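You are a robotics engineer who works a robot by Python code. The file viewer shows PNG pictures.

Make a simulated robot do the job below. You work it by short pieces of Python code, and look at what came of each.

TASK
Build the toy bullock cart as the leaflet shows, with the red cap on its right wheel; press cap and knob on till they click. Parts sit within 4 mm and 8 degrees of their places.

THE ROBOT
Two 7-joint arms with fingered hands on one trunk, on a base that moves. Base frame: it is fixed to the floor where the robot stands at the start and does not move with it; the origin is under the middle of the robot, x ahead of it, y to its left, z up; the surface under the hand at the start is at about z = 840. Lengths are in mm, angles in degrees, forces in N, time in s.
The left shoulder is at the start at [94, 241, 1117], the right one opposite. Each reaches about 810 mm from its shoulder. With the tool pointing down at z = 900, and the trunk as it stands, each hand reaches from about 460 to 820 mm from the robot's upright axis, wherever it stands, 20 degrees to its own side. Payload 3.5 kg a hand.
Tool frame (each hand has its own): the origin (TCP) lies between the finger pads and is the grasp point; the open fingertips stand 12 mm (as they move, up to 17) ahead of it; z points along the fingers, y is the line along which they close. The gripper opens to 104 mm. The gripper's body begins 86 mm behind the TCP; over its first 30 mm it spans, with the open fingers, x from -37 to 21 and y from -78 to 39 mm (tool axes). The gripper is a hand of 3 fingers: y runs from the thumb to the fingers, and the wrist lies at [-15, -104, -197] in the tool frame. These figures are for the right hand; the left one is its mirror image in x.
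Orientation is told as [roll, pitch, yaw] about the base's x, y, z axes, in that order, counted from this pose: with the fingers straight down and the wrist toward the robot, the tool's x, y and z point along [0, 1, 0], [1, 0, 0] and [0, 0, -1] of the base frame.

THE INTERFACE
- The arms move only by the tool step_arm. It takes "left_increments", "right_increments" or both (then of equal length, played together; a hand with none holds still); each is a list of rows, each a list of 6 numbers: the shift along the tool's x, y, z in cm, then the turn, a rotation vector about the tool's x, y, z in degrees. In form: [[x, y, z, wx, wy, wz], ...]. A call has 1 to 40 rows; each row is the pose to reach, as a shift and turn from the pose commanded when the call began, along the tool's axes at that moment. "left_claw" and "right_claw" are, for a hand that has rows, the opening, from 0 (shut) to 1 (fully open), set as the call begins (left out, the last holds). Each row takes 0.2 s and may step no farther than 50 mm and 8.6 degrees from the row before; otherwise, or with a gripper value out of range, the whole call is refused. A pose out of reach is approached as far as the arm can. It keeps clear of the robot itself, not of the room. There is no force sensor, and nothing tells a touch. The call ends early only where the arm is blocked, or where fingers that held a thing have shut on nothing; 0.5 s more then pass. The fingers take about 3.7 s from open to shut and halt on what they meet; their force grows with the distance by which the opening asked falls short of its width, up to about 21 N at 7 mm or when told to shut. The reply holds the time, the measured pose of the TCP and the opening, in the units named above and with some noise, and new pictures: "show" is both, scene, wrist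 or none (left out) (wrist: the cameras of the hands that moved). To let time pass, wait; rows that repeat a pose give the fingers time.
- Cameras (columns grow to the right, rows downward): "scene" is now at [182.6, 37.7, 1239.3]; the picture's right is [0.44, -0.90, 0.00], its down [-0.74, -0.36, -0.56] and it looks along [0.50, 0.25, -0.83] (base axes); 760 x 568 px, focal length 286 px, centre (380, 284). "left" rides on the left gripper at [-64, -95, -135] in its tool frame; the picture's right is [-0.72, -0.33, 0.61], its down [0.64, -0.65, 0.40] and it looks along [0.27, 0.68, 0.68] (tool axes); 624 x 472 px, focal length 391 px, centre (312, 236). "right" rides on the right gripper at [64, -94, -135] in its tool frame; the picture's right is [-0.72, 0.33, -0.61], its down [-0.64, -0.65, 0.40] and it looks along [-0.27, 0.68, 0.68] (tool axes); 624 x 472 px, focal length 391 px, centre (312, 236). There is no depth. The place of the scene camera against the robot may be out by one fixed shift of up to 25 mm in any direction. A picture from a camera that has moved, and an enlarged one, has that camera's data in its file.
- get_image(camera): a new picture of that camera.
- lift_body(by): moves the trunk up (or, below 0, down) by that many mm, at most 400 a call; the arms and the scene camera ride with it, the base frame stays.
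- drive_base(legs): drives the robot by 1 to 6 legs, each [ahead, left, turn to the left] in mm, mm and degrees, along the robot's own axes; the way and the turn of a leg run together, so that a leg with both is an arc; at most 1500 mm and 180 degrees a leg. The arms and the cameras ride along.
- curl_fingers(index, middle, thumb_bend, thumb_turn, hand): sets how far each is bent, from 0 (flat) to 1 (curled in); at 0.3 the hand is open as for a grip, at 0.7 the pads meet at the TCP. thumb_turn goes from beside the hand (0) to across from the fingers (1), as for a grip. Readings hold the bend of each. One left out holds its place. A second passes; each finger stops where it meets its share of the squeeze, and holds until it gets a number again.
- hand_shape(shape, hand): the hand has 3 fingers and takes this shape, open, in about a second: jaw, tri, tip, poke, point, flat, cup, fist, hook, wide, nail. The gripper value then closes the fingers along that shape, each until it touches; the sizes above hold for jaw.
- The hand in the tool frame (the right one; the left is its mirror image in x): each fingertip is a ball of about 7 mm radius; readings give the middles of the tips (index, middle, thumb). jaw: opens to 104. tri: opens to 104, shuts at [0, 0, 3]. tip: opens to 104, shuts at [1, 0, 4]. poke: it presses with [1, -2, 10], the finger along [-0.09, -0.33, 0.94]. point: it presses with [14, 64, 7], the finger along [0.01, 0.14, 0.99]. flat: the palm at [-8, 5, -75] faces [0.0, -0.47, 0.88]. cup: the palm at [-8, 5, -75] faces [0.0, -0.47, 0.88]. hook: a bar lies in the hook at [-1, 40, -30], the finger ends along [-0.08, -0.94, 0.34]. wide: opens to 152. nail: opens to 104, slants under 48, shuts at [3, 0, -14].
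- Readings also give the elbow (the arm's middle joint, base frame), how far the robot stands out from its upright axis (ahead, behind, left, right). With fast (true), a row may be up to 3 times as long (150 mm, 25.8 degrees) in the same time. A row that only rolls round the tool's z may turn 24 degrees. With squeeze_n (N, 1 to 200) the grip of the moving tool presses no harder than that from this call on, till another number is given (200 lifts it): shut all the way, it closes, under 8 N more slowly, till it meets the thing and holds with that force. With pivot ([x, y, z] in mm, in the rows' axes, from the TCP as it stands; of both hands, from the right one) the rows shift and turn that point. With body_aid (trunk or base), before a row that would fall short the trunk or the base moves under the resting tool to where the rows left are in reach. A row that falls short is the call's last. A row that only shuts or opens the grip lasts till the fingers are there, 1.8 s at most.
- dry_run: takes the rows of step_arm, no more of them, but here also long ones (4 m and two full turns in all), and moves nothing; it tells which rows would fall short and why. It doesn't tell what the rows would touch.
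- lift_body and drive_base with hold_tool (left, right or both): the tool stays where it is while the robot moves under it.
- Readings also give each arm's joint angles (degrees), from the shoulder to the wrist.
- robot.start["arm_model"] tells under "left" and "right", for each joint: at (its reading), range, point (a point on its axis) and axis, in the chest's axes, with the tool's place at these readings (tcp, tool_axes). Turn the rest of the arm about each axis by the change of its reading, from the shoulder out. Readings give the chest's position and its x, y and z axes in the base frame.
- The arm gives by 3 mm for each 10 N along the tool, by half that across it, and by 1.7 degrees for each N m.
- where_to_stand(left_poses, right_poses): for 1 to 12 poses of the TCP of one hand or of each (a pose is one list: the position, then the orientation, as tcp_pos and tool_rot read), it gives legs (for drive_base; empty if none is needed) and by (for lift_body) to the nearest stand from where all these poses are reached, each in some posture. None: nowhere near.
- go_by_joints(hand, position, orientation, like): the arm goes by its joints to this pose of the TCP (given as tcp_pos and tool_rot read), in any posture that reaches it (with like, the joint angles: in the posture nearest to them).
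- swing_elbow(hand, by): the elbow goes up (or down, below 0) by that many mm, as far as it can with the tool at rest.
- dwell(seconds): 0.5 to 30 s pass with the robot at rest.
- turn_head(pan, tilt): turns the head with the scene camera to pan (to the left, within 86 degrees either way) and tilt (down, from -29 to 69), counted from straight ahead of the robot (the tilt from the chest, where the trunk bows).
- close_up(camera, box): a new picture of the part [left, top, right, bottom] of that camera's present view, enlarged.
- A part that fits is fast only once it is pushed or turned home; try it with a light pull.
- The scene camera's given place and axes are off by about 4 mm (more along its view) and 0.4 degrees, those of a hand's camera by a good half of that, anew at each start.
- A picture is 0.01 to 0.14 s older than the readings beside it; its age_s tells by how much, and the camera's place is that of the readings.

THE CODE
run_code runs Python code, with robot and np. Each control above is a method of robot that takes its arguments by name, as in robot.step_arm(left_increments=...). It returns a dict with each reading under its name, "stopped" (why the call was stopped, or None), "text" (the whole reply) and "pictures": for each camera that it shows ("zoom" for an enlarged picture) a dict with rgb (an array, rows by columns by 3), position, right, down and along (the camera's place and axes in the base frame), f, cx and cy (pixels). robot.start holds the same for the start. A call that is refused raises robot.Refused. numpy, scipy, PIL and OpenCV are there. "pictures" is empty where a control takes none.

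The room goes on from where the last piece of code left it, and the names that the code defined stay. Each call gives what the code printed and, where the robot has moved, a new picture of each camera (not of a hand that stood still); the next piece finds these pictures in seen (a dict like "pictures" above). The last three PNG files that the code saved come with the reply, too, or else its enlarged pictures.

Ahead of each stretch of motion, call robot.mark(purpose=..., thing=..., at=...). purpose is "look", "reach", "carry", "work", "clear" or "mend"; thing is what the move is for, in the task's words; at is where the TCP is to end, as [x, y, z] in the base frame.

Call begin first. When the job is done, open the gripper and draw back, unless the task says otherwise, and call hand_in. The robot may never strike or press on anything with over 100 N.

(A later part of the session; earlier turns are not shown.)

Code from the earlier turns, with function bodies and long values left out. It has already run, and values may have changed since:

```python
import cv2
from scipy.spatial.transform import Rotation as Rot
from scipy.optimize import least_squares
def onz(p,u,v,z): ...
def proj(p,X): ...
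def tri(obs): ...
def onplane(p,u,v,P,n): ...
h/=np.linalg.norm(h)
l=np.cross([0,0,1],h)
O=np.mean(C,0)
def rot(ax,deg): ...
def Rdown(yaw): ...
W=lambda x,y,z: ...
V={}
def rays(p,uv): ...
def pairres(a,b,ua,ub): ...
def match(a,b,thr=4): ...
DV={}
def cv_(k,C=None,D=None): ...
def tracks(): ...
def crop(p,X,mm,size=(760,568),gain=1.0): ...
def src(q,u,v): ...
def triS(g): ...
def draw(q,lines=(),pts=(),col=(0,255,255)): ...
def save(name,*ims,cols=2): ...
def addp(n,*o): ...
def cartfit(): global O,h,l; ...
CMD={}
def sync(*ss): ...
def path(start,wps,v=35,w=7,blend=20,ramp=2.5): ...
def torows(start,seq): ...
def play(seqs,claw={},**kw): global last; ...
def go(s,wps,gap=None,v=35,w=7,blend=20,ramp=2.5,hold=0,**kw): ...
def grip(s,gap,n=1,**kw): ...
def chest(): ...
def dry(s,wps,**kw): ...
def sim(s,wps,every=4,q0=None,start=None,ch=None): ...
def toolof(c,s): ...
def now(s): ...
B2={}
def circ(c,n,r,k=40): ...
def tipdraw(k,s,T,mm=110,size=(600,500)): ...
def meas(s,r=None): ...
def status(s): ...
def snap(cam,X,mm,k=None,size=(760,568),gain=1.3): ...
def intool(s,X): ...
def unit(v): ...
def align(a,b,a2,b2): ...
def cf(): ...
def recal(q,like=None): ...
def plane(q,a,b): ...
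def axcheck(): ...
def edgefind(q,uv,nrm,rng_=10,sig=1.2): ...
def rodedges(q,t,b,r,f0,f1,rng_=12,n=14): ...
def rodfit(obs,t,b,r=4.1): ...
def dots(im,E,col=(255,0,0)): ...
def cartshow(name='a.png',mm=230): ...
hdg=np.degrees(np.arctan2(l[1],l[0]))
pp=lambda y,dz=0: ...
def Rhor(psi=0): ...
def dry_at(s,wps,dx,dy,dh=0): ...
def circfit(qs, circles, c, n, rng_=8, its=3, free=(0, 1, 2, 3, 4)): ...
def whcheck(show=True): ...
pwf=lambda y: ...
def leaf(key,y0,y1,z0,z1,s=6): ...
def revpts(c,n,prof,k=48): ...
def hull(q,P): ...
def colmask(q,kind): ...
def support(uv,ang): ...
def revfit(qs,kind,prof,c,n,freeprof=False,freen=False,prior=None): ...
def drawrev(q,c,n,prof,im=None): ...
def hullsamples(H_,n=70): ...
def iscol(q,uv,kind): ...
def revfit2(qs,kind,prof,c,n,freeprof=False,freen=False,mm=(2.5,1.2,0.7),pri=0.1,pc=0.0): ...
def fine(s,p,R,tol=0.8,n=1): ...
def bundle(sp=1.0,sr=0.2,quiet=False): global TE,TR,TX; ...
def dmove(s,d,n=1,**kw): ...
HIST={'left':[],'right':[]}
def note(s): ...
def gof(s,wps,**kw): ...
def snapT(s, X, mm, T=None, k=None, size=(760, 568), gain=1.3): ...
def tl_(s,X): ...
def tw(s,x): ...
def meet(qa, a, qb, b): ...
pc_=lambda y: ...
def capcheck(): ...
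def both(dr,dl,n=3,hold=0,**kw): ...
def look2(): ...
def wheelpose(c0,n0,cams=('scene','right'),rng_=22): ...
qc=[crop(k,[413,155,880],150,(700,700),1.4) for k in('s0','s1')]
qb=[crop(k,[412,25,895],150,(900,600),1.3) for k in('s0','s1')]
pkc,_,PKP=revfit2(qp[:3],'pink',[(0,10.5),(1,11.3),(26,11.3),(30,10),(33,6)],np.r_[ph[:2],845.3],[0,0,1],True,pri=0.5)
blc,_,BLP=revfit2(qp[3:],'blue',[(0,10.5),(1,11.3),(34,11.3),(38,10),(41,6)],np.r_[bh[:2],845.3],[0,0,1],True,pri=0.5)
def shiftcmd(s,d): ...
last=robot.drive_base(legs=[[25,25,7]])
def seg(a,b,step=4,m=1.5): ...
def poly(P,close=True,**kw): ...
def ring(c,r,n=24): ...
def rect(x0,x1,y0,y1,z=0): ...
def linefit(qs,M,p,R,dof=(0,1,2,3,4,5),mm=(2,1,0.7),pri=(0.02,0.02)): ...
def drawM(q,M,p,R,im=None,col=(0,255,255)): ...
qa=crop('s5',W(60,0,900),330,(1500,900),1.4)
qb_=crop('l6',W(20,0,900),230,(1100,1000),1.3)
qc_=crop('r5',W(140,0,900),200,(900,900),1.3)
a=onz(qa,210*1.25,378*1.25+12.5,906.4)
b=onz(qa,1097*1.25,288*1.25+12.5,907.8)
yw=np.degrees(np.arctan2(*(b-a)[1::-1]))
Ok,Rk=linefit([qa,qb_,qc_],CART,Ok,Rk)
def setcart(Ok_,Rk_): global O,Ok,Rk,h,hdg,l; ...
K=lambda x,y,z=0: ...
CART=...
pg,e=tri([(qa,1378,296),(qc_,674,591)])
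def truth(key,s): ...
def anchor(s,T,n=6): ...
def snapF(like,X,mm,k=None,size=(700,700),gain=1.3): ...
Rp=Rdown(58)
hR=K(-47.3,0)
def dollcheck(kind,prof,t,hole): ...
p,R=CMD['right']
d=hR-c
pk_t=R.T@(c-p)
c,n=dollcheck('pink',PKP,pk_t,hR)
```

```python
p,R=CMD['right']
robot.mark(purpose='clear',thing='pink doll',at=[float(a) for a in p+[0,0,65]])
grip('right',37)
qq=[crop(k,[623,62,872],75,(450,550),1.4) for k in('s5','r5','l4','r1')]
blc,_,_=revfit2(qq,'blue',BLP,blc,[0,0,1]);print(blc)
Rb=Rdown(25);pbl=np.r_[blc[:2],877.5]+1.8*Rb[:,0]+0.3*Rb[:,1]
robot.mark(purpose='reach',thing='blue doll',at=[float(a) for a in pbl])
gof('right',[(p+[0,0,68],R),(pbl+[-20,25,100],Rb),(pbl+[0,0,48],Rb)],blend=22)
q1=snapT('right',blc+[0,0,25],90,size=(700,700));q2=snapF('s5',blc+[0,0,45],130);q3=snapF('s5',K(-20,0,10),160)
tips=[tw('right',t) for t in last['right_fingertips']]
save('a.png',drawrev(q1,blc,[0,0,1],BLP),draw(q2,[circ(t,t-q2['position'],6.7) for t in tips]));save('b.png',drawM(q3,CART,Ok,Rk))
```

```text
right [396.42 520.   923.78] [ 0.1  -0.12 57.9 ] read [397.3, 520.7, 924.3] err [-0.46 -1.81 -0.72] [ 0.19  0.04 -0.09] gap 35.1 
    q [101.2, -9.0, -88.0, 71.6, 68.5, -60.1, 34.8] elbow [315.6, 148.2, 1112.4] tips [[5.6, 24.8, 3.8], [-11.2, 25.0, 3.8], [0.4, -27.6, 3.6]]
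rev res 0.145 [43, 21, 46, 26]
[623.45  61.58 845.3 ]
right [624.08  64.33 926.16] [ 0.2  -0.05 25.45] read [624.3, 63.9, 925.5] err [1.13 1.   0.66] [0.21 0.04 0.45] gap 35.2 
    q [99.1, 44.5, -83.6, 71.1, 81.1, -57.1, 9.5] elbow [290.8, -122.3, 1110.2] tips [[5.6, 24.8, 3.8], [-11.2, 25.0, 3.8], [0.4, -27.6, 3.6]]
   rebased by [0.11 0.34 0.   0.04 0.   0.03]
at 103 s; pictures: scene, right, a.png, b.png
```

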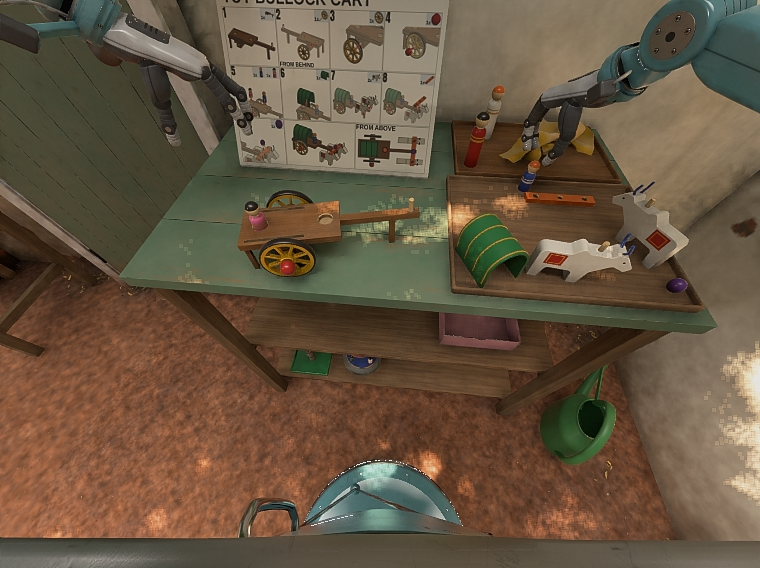

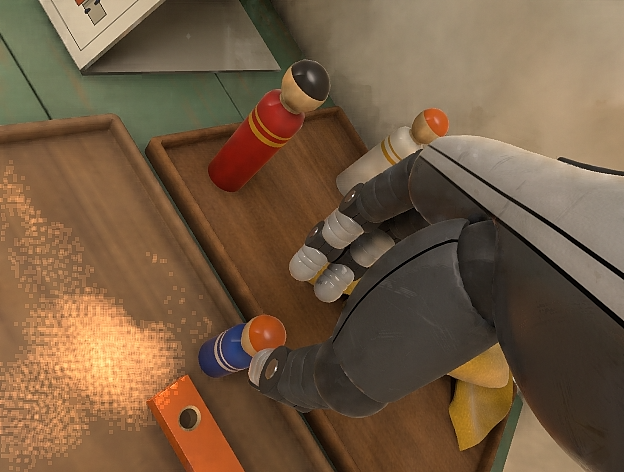

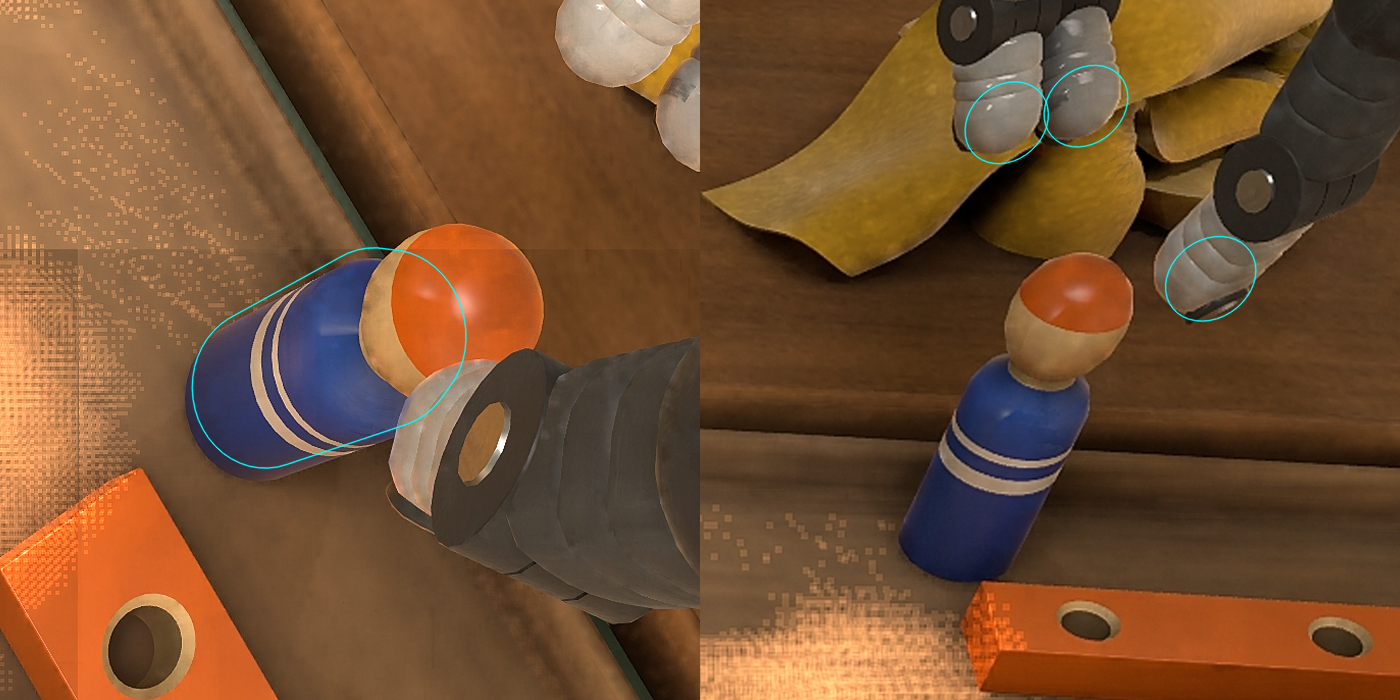

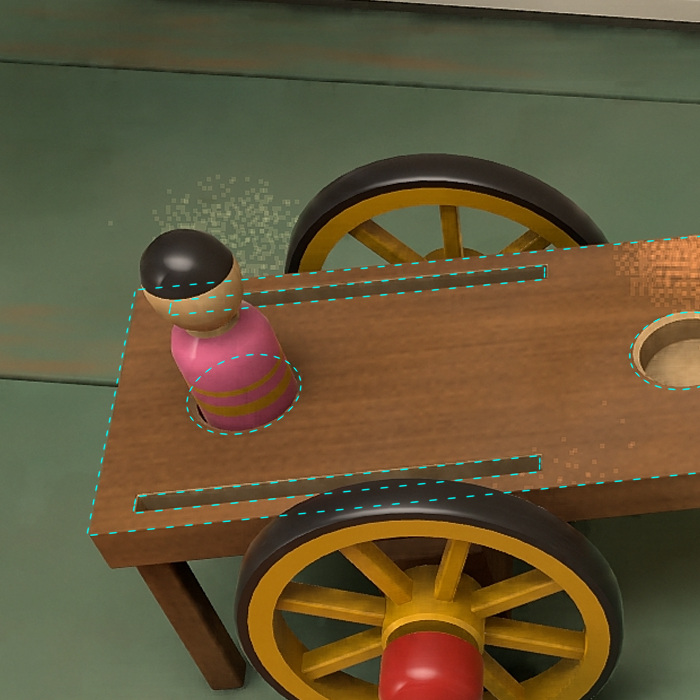

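```python
shiftcmd('right',[1.1,0.9,0.3])
gof('right',[(pbl,Rb)],v=16)
grip('right',0,squeeze_n=9)
bl_t=tl_('right',blc);print(bl_t)
if 9<last['right_finger_gap']<22:
    hF=K(54.6,0);Rp=Rdown(50)
    robot.mark(purpose='carry',thing='blue doll',at=[float(a) for a in hF-[0,0,8]-Rp@bl_t])
    p,R=CMD['right']
    gof('right',[(p+[0,0,40],R),(p+[-60,70,112],Rdown(30)),(hF+[15,-25,72]-Rp@bl_t,Rp),(hF+[0,0,7]-Rp@bl_t,Rp)],blend=22)
    c,n=dollcheck('blue',BLP,bl_t,hF)
```

```text
right [620.27  62.91 876.59] [ 0.21 -0.08 24.96] read [622.1, 63.2, 876.2] err [-2.68 -0.43 -0.91] [ 0.22  0.02 -0.04] gap 35.2 
    q [93.6, 44.8, -84.1, 71.5, 77.9, -51.8, 11.0] elbow [290.1, -124.1, 1087.2] tips [[5.6, 24.8, 3.8], [-11.2, 25.0, 3.8], [0.4, -27.6, 3.6]]
   rebased by [-0.72 -0.64 -0.16 -0.01 -0.01  0.04]
right [620.24  62.89 876.76] [ 0.21 -0.06 24.96] read [622.0, 63.2, 876.3] err [-1.99  0.19 -0.58] [ 0.22  0.04 -0.09] gap 14.8 
    q [93.7, 44.8, -84.1, 71.6, 77.9, -51.8, 11.0] elbow [290.1, -124.1, 1087.2] tips [[6.1, 14.8, 3.6], [-10.8, 14.2, 4.3], [-0.1, -15.0, 3.4]]
[-1.52  0.62 32.05]
right [421.52 421.08 944.82] [ 0.41  0.07 49.9 ] read [423.1, 422.2, 945.1] err [-1.15 -0.76 -0.98] [ 0.21  0.36 -0.1 ] gap 13.9 
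    q [104.8, 9.1, -88.8, 91.0, 68.1, -63.5, 44.9] elbow [333.2, 56.7, 1132.8] tips [[6.1, 14.8, 3.6], [-10.8, 14.2, 4.3], [-0.1, -15.0, 3.4]]
   rebased by [ 0.03 -0.29 -0.13 -0.03 -0.   -0.  ]
rev res 0.107 [36, 34]
base-hole [-0.91 -0.67  7.63] tilt [2.24 0.63] tool [-1.03 -0.26 31.28]
at 110 s; pictures: scene, right, a.png
```

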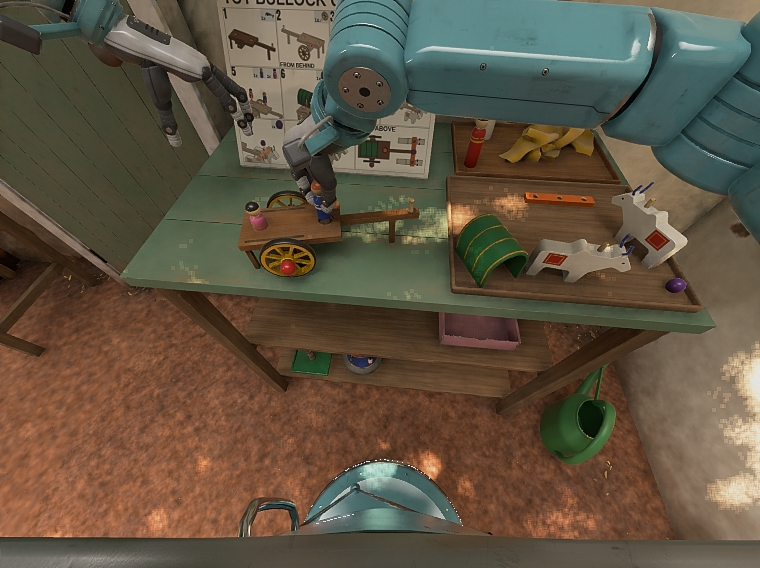

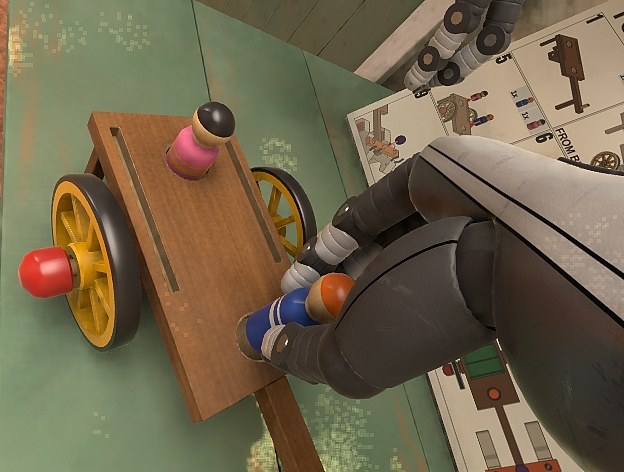

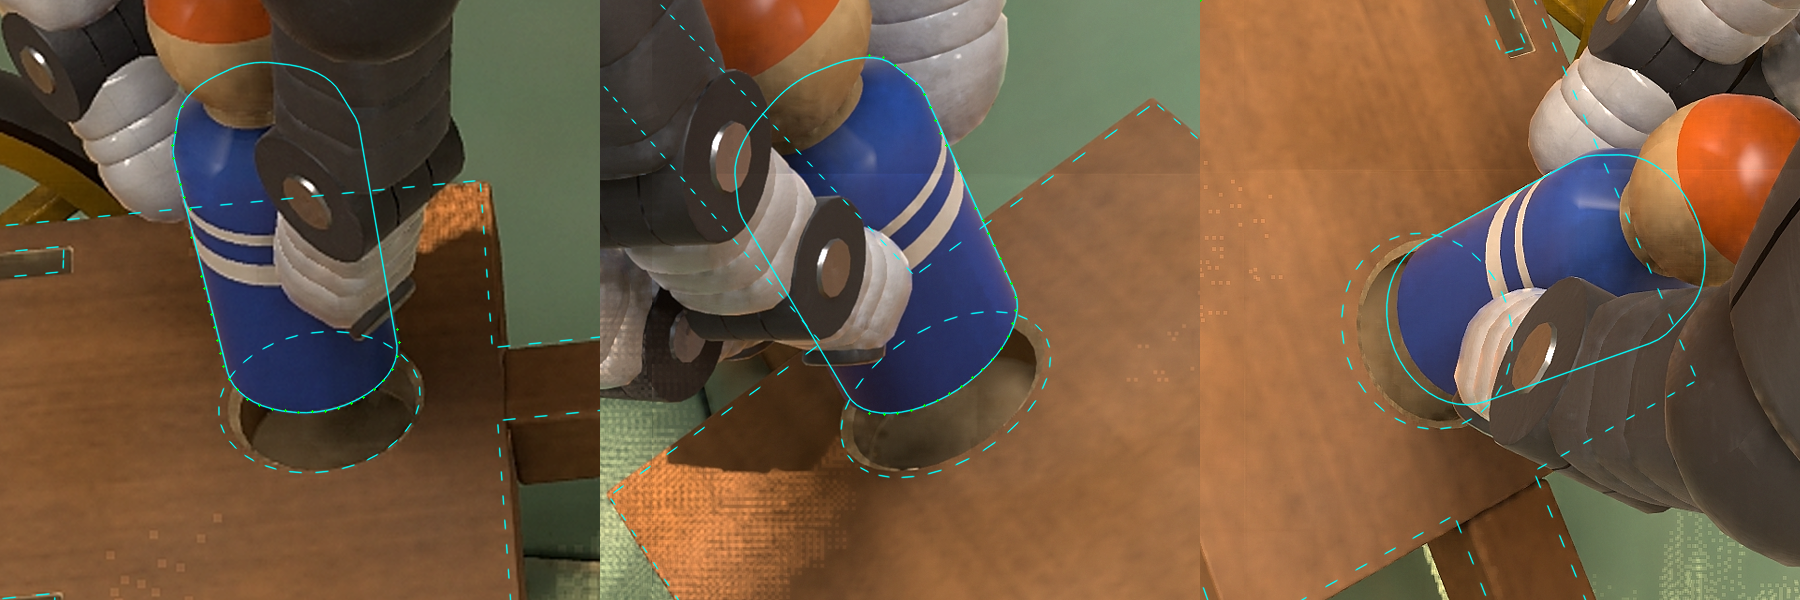

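```python
def recart(views=('s5','l6')):
    qq=[snapF(k,K(20,0),220,size=(1100,900)) for k in views];setcart(*linefit(qq,CART,Ok,Rk,dof=(0,1,5)));return qq
recart();hF=K(54.6,0);print(c-hF)
qcap=snapT('right',K(-7,-60,-25),70,size=(700,700),gain=1.1)
p,R=CMD['right'];bl_t=R.T@(c-p);Rn=rot([0,1,0],-1.2)@R
go('right',[(hF+[0,0,1]-Rn@bl_t,Rn),(hF-[0,0,7.6]-Rn@bl_t,Rn)],v=4,blend=1)
c,n=dollcheck('blue',BLP,bl_t,hF);save('b.png',qcap)
```

```text
line res 0.299 [280, 268] [ 0.24 -1.28 -0.21]
cart [410.59 472.86 906.37] 14.518169272838987 pitch/roll [0.39 0.27]
[-0.95  0.67  7.63]
right [423.28 421.03 929.61] [-0.83 -0.65 49.82] read [423.4, 420.5, 929.8] err [ 0.28  0.15 -0.8 ] [-0.01  0.15 -0.18] gap 13.9 
    q [103.5, 9.2, -90.2, 92.0, 64.7, -62.7, 46.4] elbow [334.9, 53.6, 1122.3] tips [[6.1, 14.8, 3.6], [-10.8, 14.2, 4.3], [-0.1, -15.0, 3.4]]
rev res 0.056 [19, 14]
base-hole [ 0.49 -1.26 -7.07] tilt [0.95 2.42] tool [-2.23 -0.9  30.76]
at 111 s; pictures: scene, right, a.png, b.png
```

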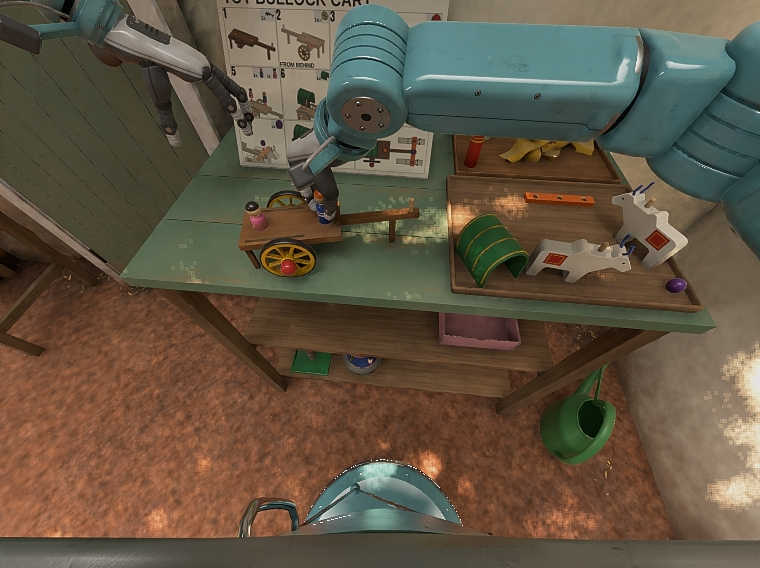

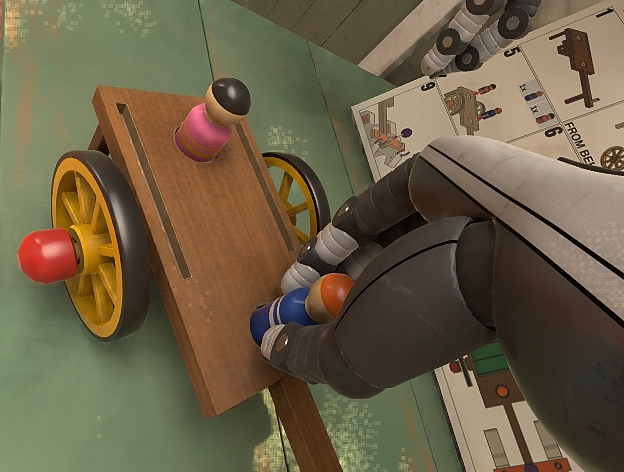

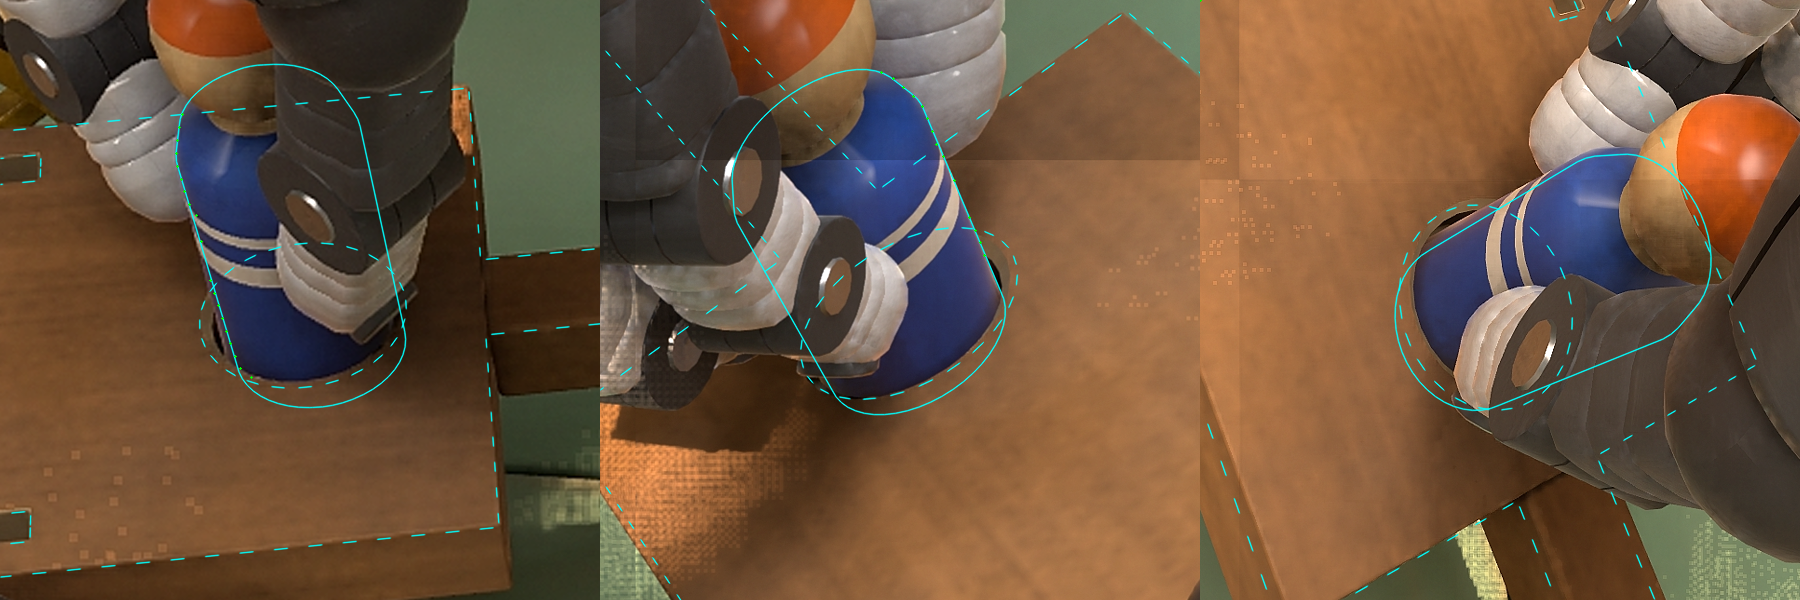

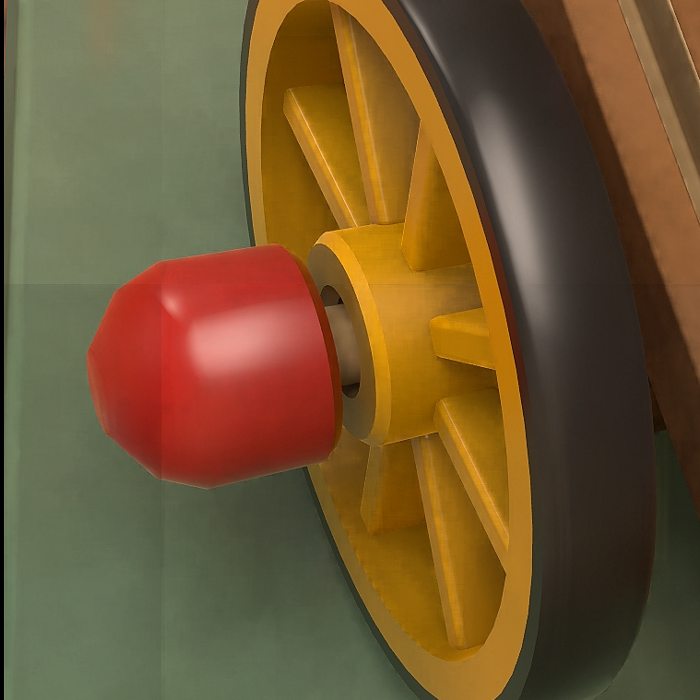

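```python
c0=tw('right',[0,5,-10]);qq=[snapF('s5',c0,110,size=(650,650),gain=1.7),snapF('l6',c0,110,size=(650,650),gain=1.5),snapT('right',c0,110,size=(650,650),gain=1.4)];save('a.png',*qq,cols=3)
qb1=crop('s5',[405,25,890],150,(1100,700),1.2);save('b.png',qb1)
```

```text
at 111 s; pictures: a.png, b.png
```

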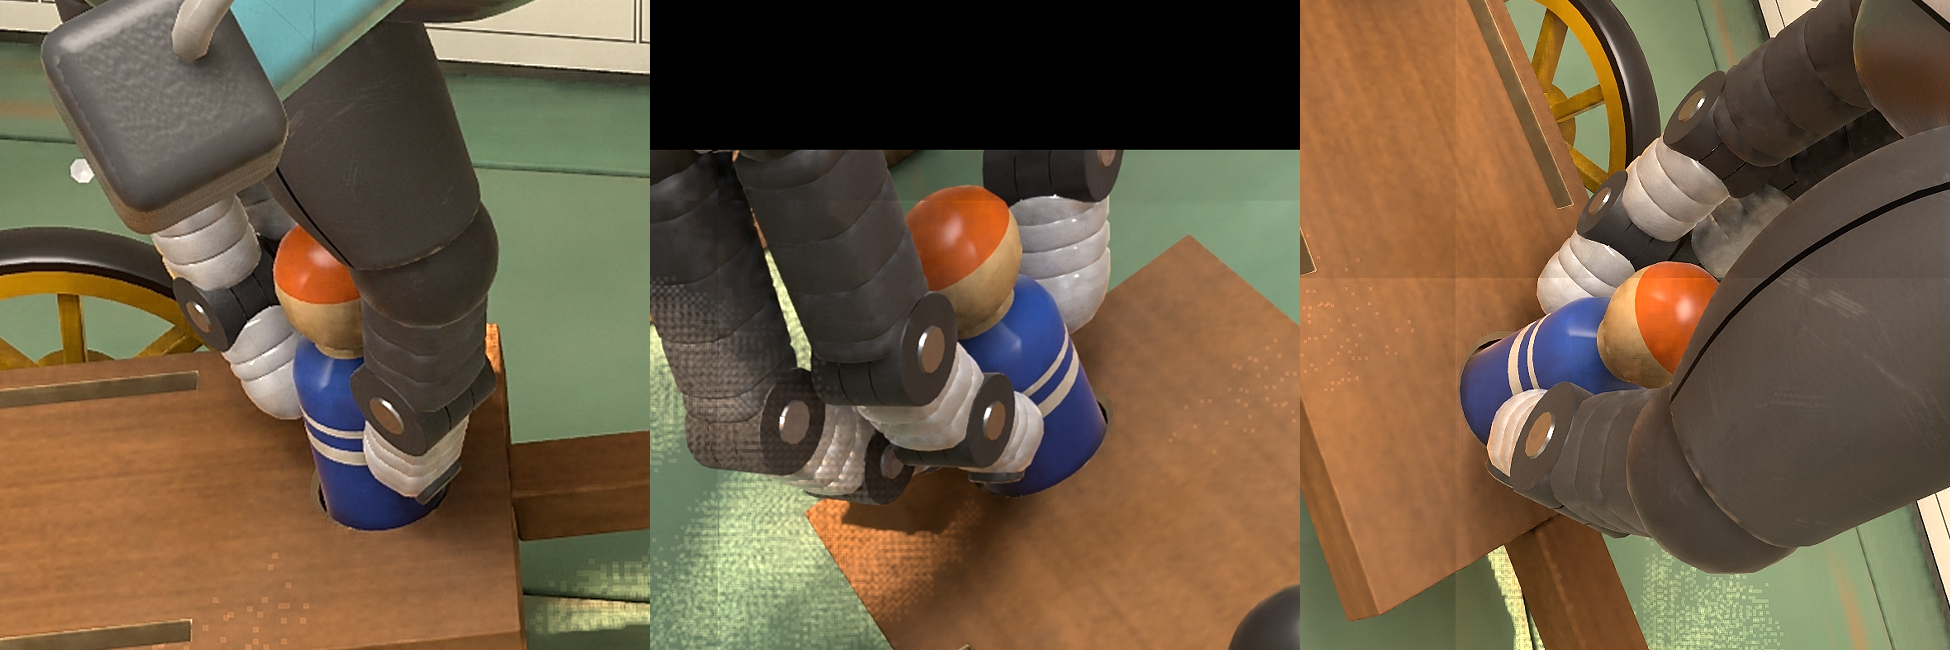

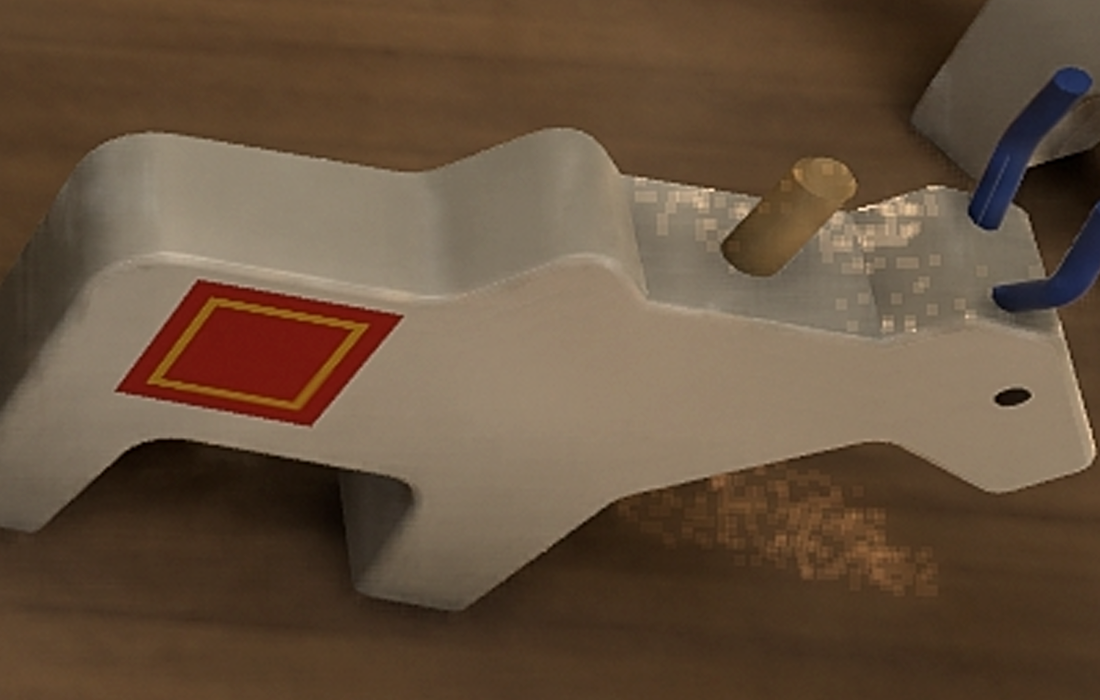

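```python
for n_,o in dict(idxDIP=[(0,199,318),(1,344,420),(2,299,205)],idxPIP=[(1,281,348),(2,392,106)],thIP=[(0,386,416),(2,241,432)]).items():
    P,e=tri([(qq[i],u,v) for i,u,v in o]);print(n_,tl_('right',P),e)
for q in qb+qc: recal(q)
B1={n:tri([(qb[0],*a),(qb[1],b[0],b[1]-600),(qb1,*c_)]) for n,a,b,c_ in [('TR',(122,217),(160,936),(197,279)),('TF',(264,287),(327,951),(404,316)),('BF',(239,360),(273,1036),(311,427)),('BR',(105,290),(114,1020),(115,390)),('peg',(563,266),(637,821),(825,183)),('eye',(694,488),(802,977),(1012,397)),('hL',(763,240),(817,726),(1073,79))]}
for n_ in B1:print(n_,*B1[n_])
hb1=unit((B1['eye'][0]-(B1['TR'][0]+B1['BR'][0])/2)*[1,1,0]);Rb1=np.stack([hb1,np.cross([0,0,1],hb1),[0,0,1]],1);Ob1=np.r_[B1['peg'][0][:2],845.4];print(np.degrees(np.arctan2(hb1[1],hb1[0])))
for n_ in B1:print(n_,Rb1.T@(B1[n_][0]-Ob1))
prof=[(40,531),(135,444),(165,438),(405,478),(414,497),(356,590),(462,611),(615,497),(885,441),(995,493),(1094,462),(1056,340),(980,321),(885,341),(648,302),(615,265),(590,256),(560,261),(450,298),(160,255),(110,265)]
print(np.array([(Rb1.T@(onplane(qb1,u,v,Ob1-12*Rb1[:,1],Rb1[:,1])-Ob1))[[0,2]] for u,v in prof]).round(1).tolist())
# canopy model: origin at the middle of its foot, x along its axis
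def arch(x,r,zc,z0=0,n=9):
    t=np.linspace(0,np.pi,n);return [(x,r,z0)]+[(x,r*np.cos(a),zc+r*np.sin(a)) for a in t]+[(x,-r,z0)]
a0,a1_=tri([(qc[0],201,601),(qc[1],301,637)])[0],tri([(qc[0],515,600),(qc[1],562,523)])[0];cfar=onz(qc[1],103,347,845.6);cn=onz(qc[1],301,637,845.6)
hc_=unit((cfar-cn)*[1,1,0]);print(np.linalg.norm(cfar-cn),np.linalg.norm(a0-a1_),np.degrees(np.arctan2(hc_[1],hc_[0])),np.degrees(np.arctan2(*(a0-a1_)[1::-1])))
Rcn=np.stack([hc_,np.cross([0,0,1],hc_),[0,0,1]],1);Ocn=(a0+a1_)/2+43.3*hc_
print(Ocn,Rcn.T@(onplane(qc[0],358,409,a0,hc_)-Ocn),Rcn.T@(onplane(qc[0],358,422,a0,hc_)-Ocn),Rcn.T@(onplane(qc[1],299,606,a0,Rcn[:,1])-Ocn))
```

```text
idxDIP [13.62 22.93 -8.66] [0.3, 0.16, 0.16]
idxPIP [ 16.31  31.   -33.47] [0.09, 0.09]
thIP [  7.   -22.06 -12.33] [0.04, 0.04]
TR [399.23  78.97 903.6 ] [0.22, 0.14, 0.09]
TF [396.16  53.2  903.73] [0.04, 0.12, 0.13]
BF [396.08  53.09 880.01] [0.14, 0.24, 0.22]
BR [399.3   78.84 880.05] [0.02, 0.07, 0.07]
peg [403.68  12.76 927.16] [0.25, 0.08, 0.32]
eye [388.02 -17.37 907.73] [0.07, 0.14, 0.07]
hL [411.94 -11.06 939.74] [0.1, 0.05, 0.08]
-96.65988611090651
TR [-65.25 -12.09  58.2 ]
TF [-39.29 -12.15  58.33]
BF [-39.17 -12.23  34.61]
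BR [-65.13 -12.01  34.65]
peg [ 0.    0.   81.76]
eye [ 31.75 -12.05  62.33]
hL [22.7  10.97 94.34]
[[-61.4, 2.3], [-58.0, 24.5], [-55.0, 26.8], [-23.5, 27.4], [-20.5, 23.9], [-17.4, 2.2], [-2.7, 1.9], [1.8, 31.1], [24.0, 50.5], [41.1, 44.6], [47.3, 53.3], [29.9, 73.0], [20.5, 74.1], [13.2, 68.0], [-14.7, 67.8], [-21.6, 73.1], [-25.0, 73.9], [-27.7, 72.2], [-35.9, 62.6], [-71.3, 61.4], [-76.2, 58.0]]
86.50319668870343 67.81503294339129 26.57975655962013 115.91061605985041
[415.79 154.26 845.98] [-42.9    0.37  71.  ] [-42.9    0.35  66.74] [-39.49  33.9    9.28]
at 111 s; pictures: none, as the robot has not moved
```

```python
P2={n_:triS(g)[0] for n_,g in B2.items()}
hb2=unit((P2['eye']-(P2['TR']+P2['BR'])/2)*[1,1,0]);Rb2=np.stack([hb2,np.cross([0,0,1],hb2),[0,0,1]],1);Ob2=np.r_[P2['peg'][:2],845.2]
for n_ in P2:print(n_,Rb2.T@(P2[n_]-Ob2))
yawof=lambda R: np.degrees(np.arctan2(R[1,0],R[0,0]))
Rg2=Rdown(yawof(Rb2)+90);pg2=Ob2+Rb2@[-26,0,62.5]
Rcn=rot([0,0,1],26.3);Rgc=Rdown(26.3-90);pgc=np.r_[Ocn[:2],886.3]-1.5*Rgc[:,0]
p,R=CMD['right']
wr=[(p+[0,0,72],R),([470,150,1005],Rdown(80)),(pg2+[-10,25,95],Rg2),(pg2+[0,0,45],Rg2)]
wl=[([495,340,1000],Rgc),(pgc+[10,20,100],Rgc),(pgc+[0,0,55],Rgc)]
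dry('right',wr+[(pg2,Rg2)]);dry('left',wl+[(pgc,Rgc),(pgc+[0,0,135],Rgc),(K(-23,0,115),Rdown(hdg)),(K(-23,0,32),Rdown(hdg))])
```

```text
eye [31.98 12.71 62.51]
TF [-39.48  12.7   58.67]
TR [-64.92  12.56  58.09]
BR [-65.18  12.87  35.02]
BF [-39.52  12.84  35.3 ]
peg [ 0.   0.  81.5]
hL [23.24 11.51 94.04]
hR [ 23.23 -10.6   94.21]
yc1 [ 95.4  -17.41  10.39]
yc2 [77.44 -9.41 10.57]
foot [-62.23  11.71   0.81]
foot2 [-2.76 12.06  1.01]
22 rows: every row is in reach
right fingertips at the last pose, as now bent (base frame): [[475.0, -90.0, 904.0], [491.0, -84.0, 904.0], [494.0, -115.0, 905.0]]
36 rows: left hand would fall short: row 10, 11, 12, 13, 14, 15, 16, 17, 18, 19, 20, 21, 22, 23, 24, 25, 26, 27, 28, 29, 30 (row 10: the arm would meet the other arm; short by 16.0 mm and 0.0 degrees; another posture of the arm reaches the last pose; with body_aid the robot looks for a place from which the rows are in reach)
left fingertips at the last pose, as now bent (base frame): [[457.0, 503.0, 934.0], [453.0, 519.0, 934.0], [352.0, 482.0, 935.0]]
at 111 s; pictures: scene
```

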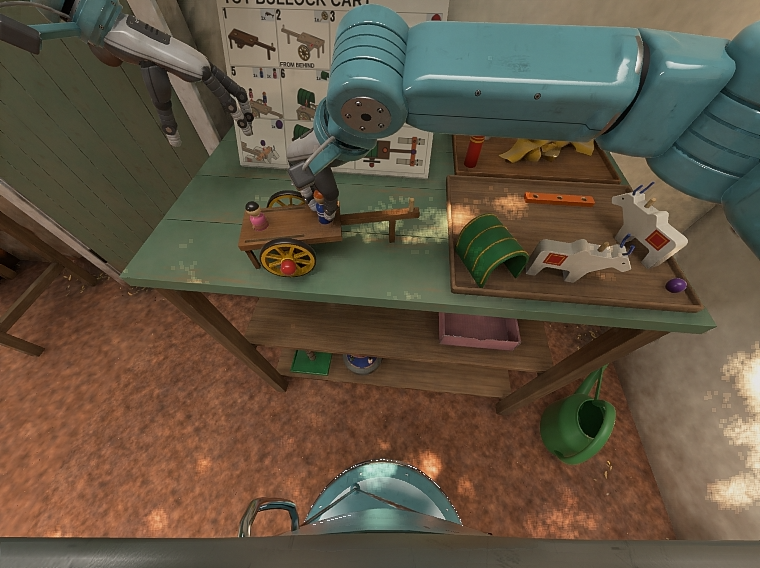

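```python
def dry2(S):
    n=max(len(q) for q in S.values());S={s:q+[q[-1]]*(n-len(q)) for s,q in S.items()};ix=np.linspace(0,n-1,min(n,40)).astype(int)
    t=robot.dry_run(**{s+'_increments':torows(CMD[s],[q[i] for i in ix]) for s,q in S.items()})['text'].split('\n')[0];print(n,t);return t.startswith('every')
S={'right':path(CMD['right'],wr,blend=22),'left':[CMD['left']]*7+path(CMD['left'],wl,blend=22)}
if dry2(S):
    robot.mark(purpose='clear',thing='blue doll',at=[float(a) for a in p+[0,0,72]])
    grip('right',40)
    robot.mark(purpose='reach',thing='canopy',at=[float(a) for a in pgc])
    if play(S): note('right');note('left')
    CAN=np.vstack([poly(arch(-43.25,33.9,37.1,n=13),False,step=3,m=1),poly(arch(43.25,33.9,37.1,n=13),False,step=3,m=1),poly(arch(-43.25,29.9,37.1,n=13),False,step=3,m=1),seg((-43.25,33.9,0),(43.25,33.9,0),step=2)])
    q1=snapF('s5',Ocn+[0,0,45],190,size=(900,900));q2=snapT('left',Ocn+[0,0,40],150,size=(900,900))
    tips=[tw('left',t) for t in last['left_fingertips']]
    save('a.png',*[drawM(q,CAN,Ocn,Rcn,draw(q,[circ(t,t-q['position'],6.7) for t in tips])) for q in(q1,q2)])
```

```text
24 every row is in reach
right [423.39 421.1  929.61] [-0.84 -0.64 49.83] read [423.5, 420.6, 929.8] err [ 0.39  0.22 -0.8 ] [-0.02  0.15 -0.17] gap 38.5 
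    q [103.5, 9.2, -90.2, 92.0, 64.7, -62.7, 46.4] elbow [334.9, 53.6, 1122.3] tips [[6.2, 27.1, 4.4], [-11.5, 27.3, 4.1], [-0.2, -27.8, 3.1]]
right [ 488.27 -100.59  955.7 ] [  0.15   0.02 115.55] read [485.8, -100.7, 954.9] err [ 1.94 -0.12  3.  ] [-0.08  0.12  0.01] gap 38.4 
    q [97.7, 50.3, -69.1, 43.1, 110.8, -114.4, -106.5] elbow [271.4, -152.7, 1113.0] tips [[6.2, 27.1, 4.4], [-11.5, 27.3, 4.1], [-0.2, -27.8, 3.1]]
left [414.77 154.1  938.77] [  0.16  -0.15 -63.93] read [413.4, 154.5, 939.9] err [ 0.33  0.5  -2.53] [-0.06 -0.21 -0.23] gap 93.8 
    q [106.8, -1.5, -92.3, 79.4, 87.7, -52.1, 12.4] elbow [275.3, 514.3, 1142.2] tips [[-6.0, 53.3, 3.7], [11.0, 53.6, 4.4], [0.0, -54.4, 2.9]]
   rebased by [ 0.26  0.08  0.29 -0.01  0.02  0.03]
   rebased by [-0.24  0.28 -0.74  0.05 -0.02 -0.03]
at 118 s; pictures: scene, right, left, a.png
```

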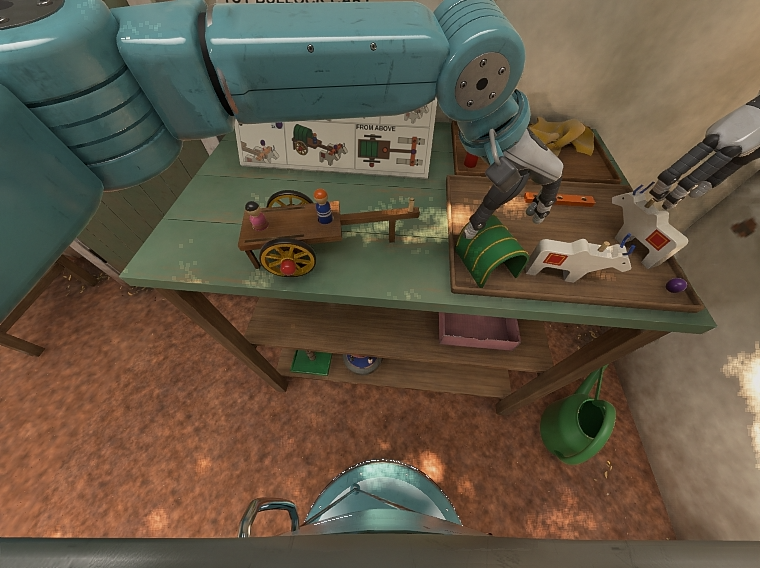

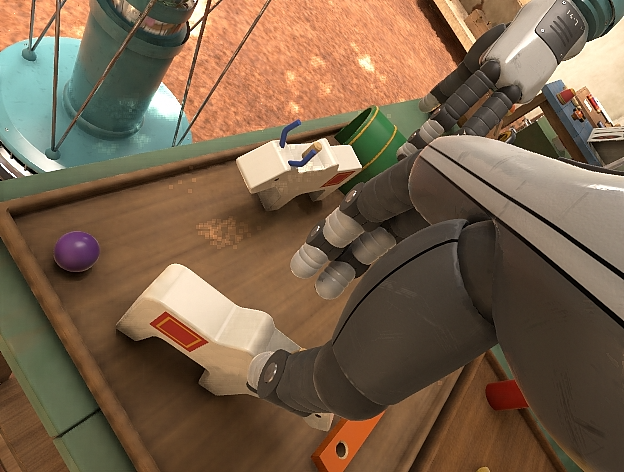

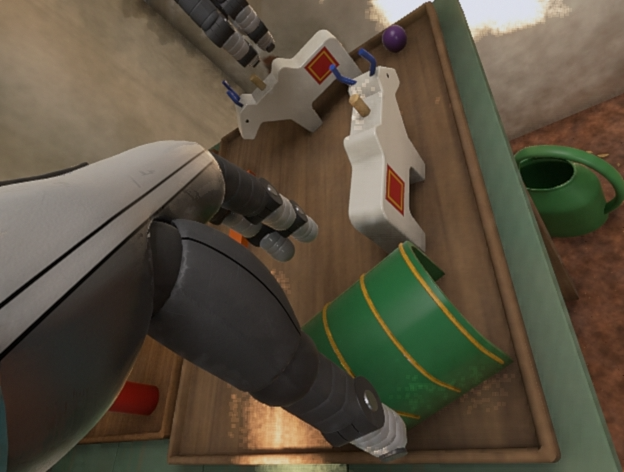

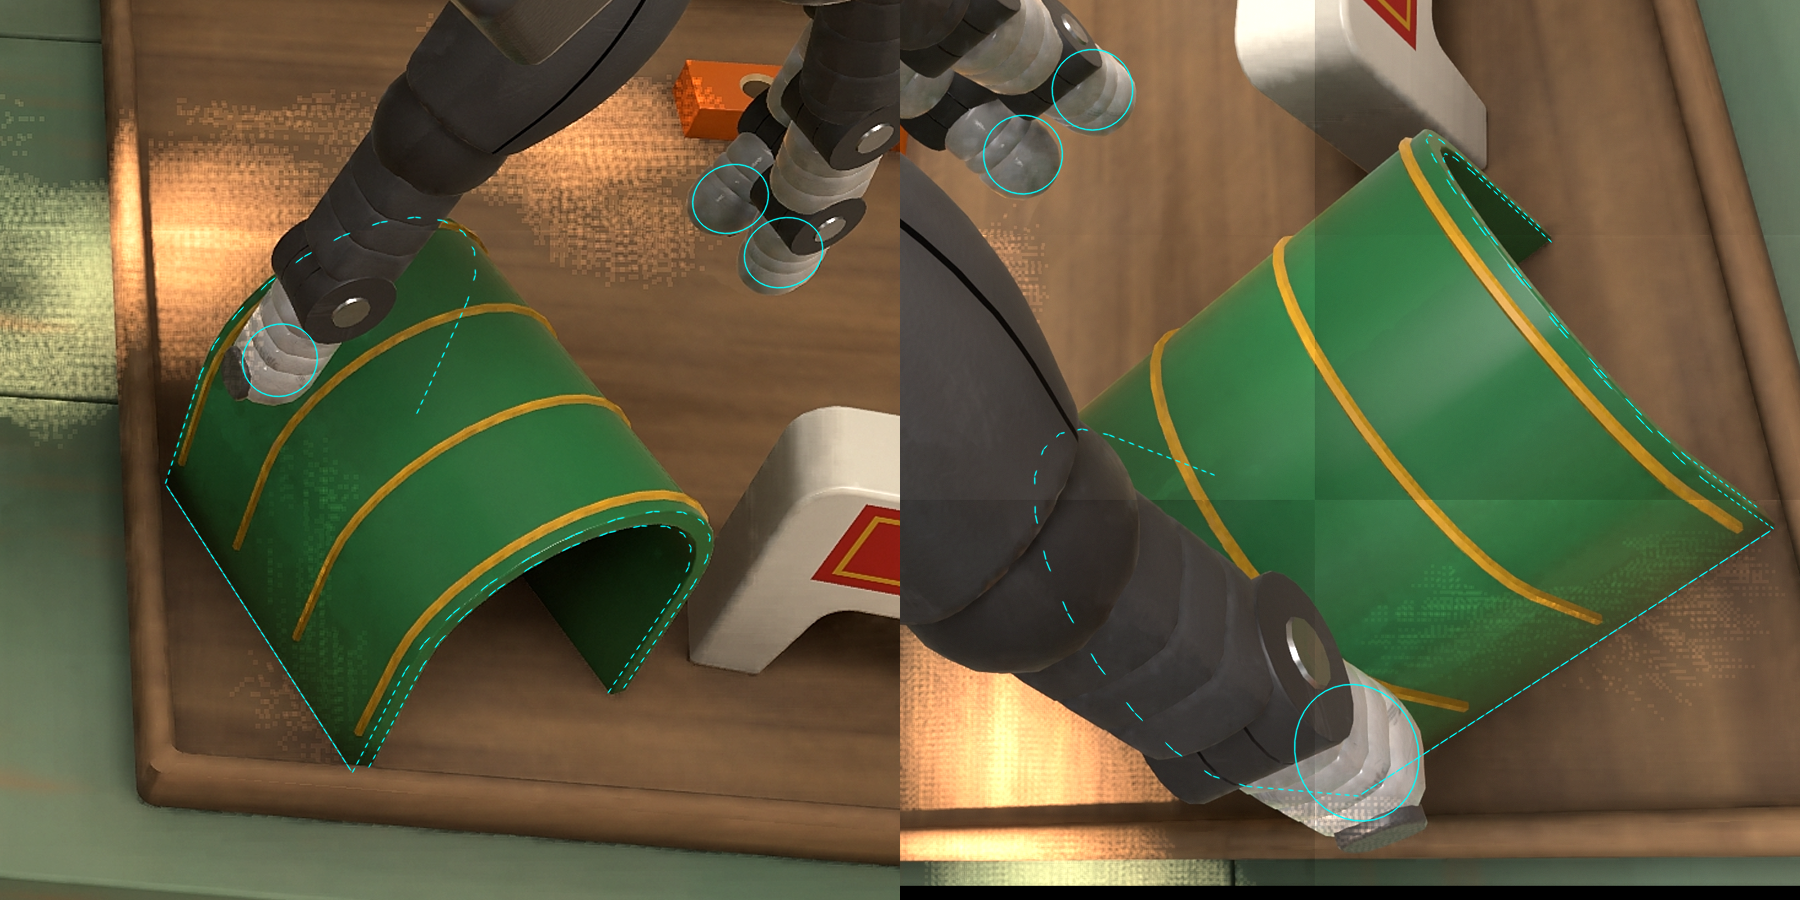

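```python
print(linefit([q1],CAN,Ocn,Rcn,dof=(0,1,5)),linefit([q2],CAN,Ocn,Rcn,dof=(0,1,2,5)))
shiftcmd('left',[0,0,-0.5])
pgc=np.r_[Ocn[:2],886.3]-0.5*Rgc[:,0]
gof('left',[(pgc,Rgc)],gap=79,v=14)
grip('left',0,squeeze_n=9)
RIB=np.vstack([poly(arch(x,34.3,37.1,z0=10,n=13),False,step=3,m=1) for x in(-39.4,-13.1,13.1,39.4)])
q1=snapF('s5',Ocn+[0,0,35],160,size=(900,900));q2=snapT('left',Ocn+[0,0,35],150,size=(900,900))
save('a.png',*[drawM(q,np.vstack([CAN,RIB]),Ocn,Rcn) for q in(q1,q2)])
```

```text
line res 0.153 [183] [-0.2  -0.55 -0.25]
line res 0.095 [173] [-1.12  0.39  3.28  0.22]
(array([415.59, 153.71, 845.98]), array([[ 0.9 , -0.44,  0.  ],
       [ 0.44,  0.9 ,  0.  ],
       [ 0.  ,  0.  ,  1.  ]])) (array([414.67, 154.65, 849.26]), array([[ 0.89, -0.45,  0.  ],
       [ 0.45,  0.89,  0.  ],
       [ 0.  ,  0.  ,  1.  ]]))
left [417.16 154.78 886.61] [  0.11  -0.2  -63.9 ] read [414.9, 153.6, 886.4] err [1.81 0.74 0.31] [-0.13 -0.19 -0.2 ] gap 77.9 
    q [99.7, -1.7, -93.5, 78.7, 80.8, -49.7, 12.4] elbow [274.6, 510.7, 1102.1] tips [[-5.9, 46.1, 4.4], [10.6, 46.4, 3.6], [0.6, -47.0, 2.7]]
   rebased by [ 0.03  0.02  0.27  0.   -0.02 -0.01]
left [417.24 154.93 886.48] [  0.1   -0.19 -63.88] read [415.0, 153.7, 886.4] err [ 1.87  0.88 -0.09] [-0.13 -0.16 -0.17] gap 62.2 
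    q [99.7, -1.7, -93.5, 78.8, 80.8, -49.7, 12.5] elbow [274.6, 510.7, 1102.1] tips [[-6.1, 38.6, 3.8], [11.3, 38.9, 3.8], [0.7, -40.7, 3.4]]
at 121 s; pictures: scene, left, a.png
```

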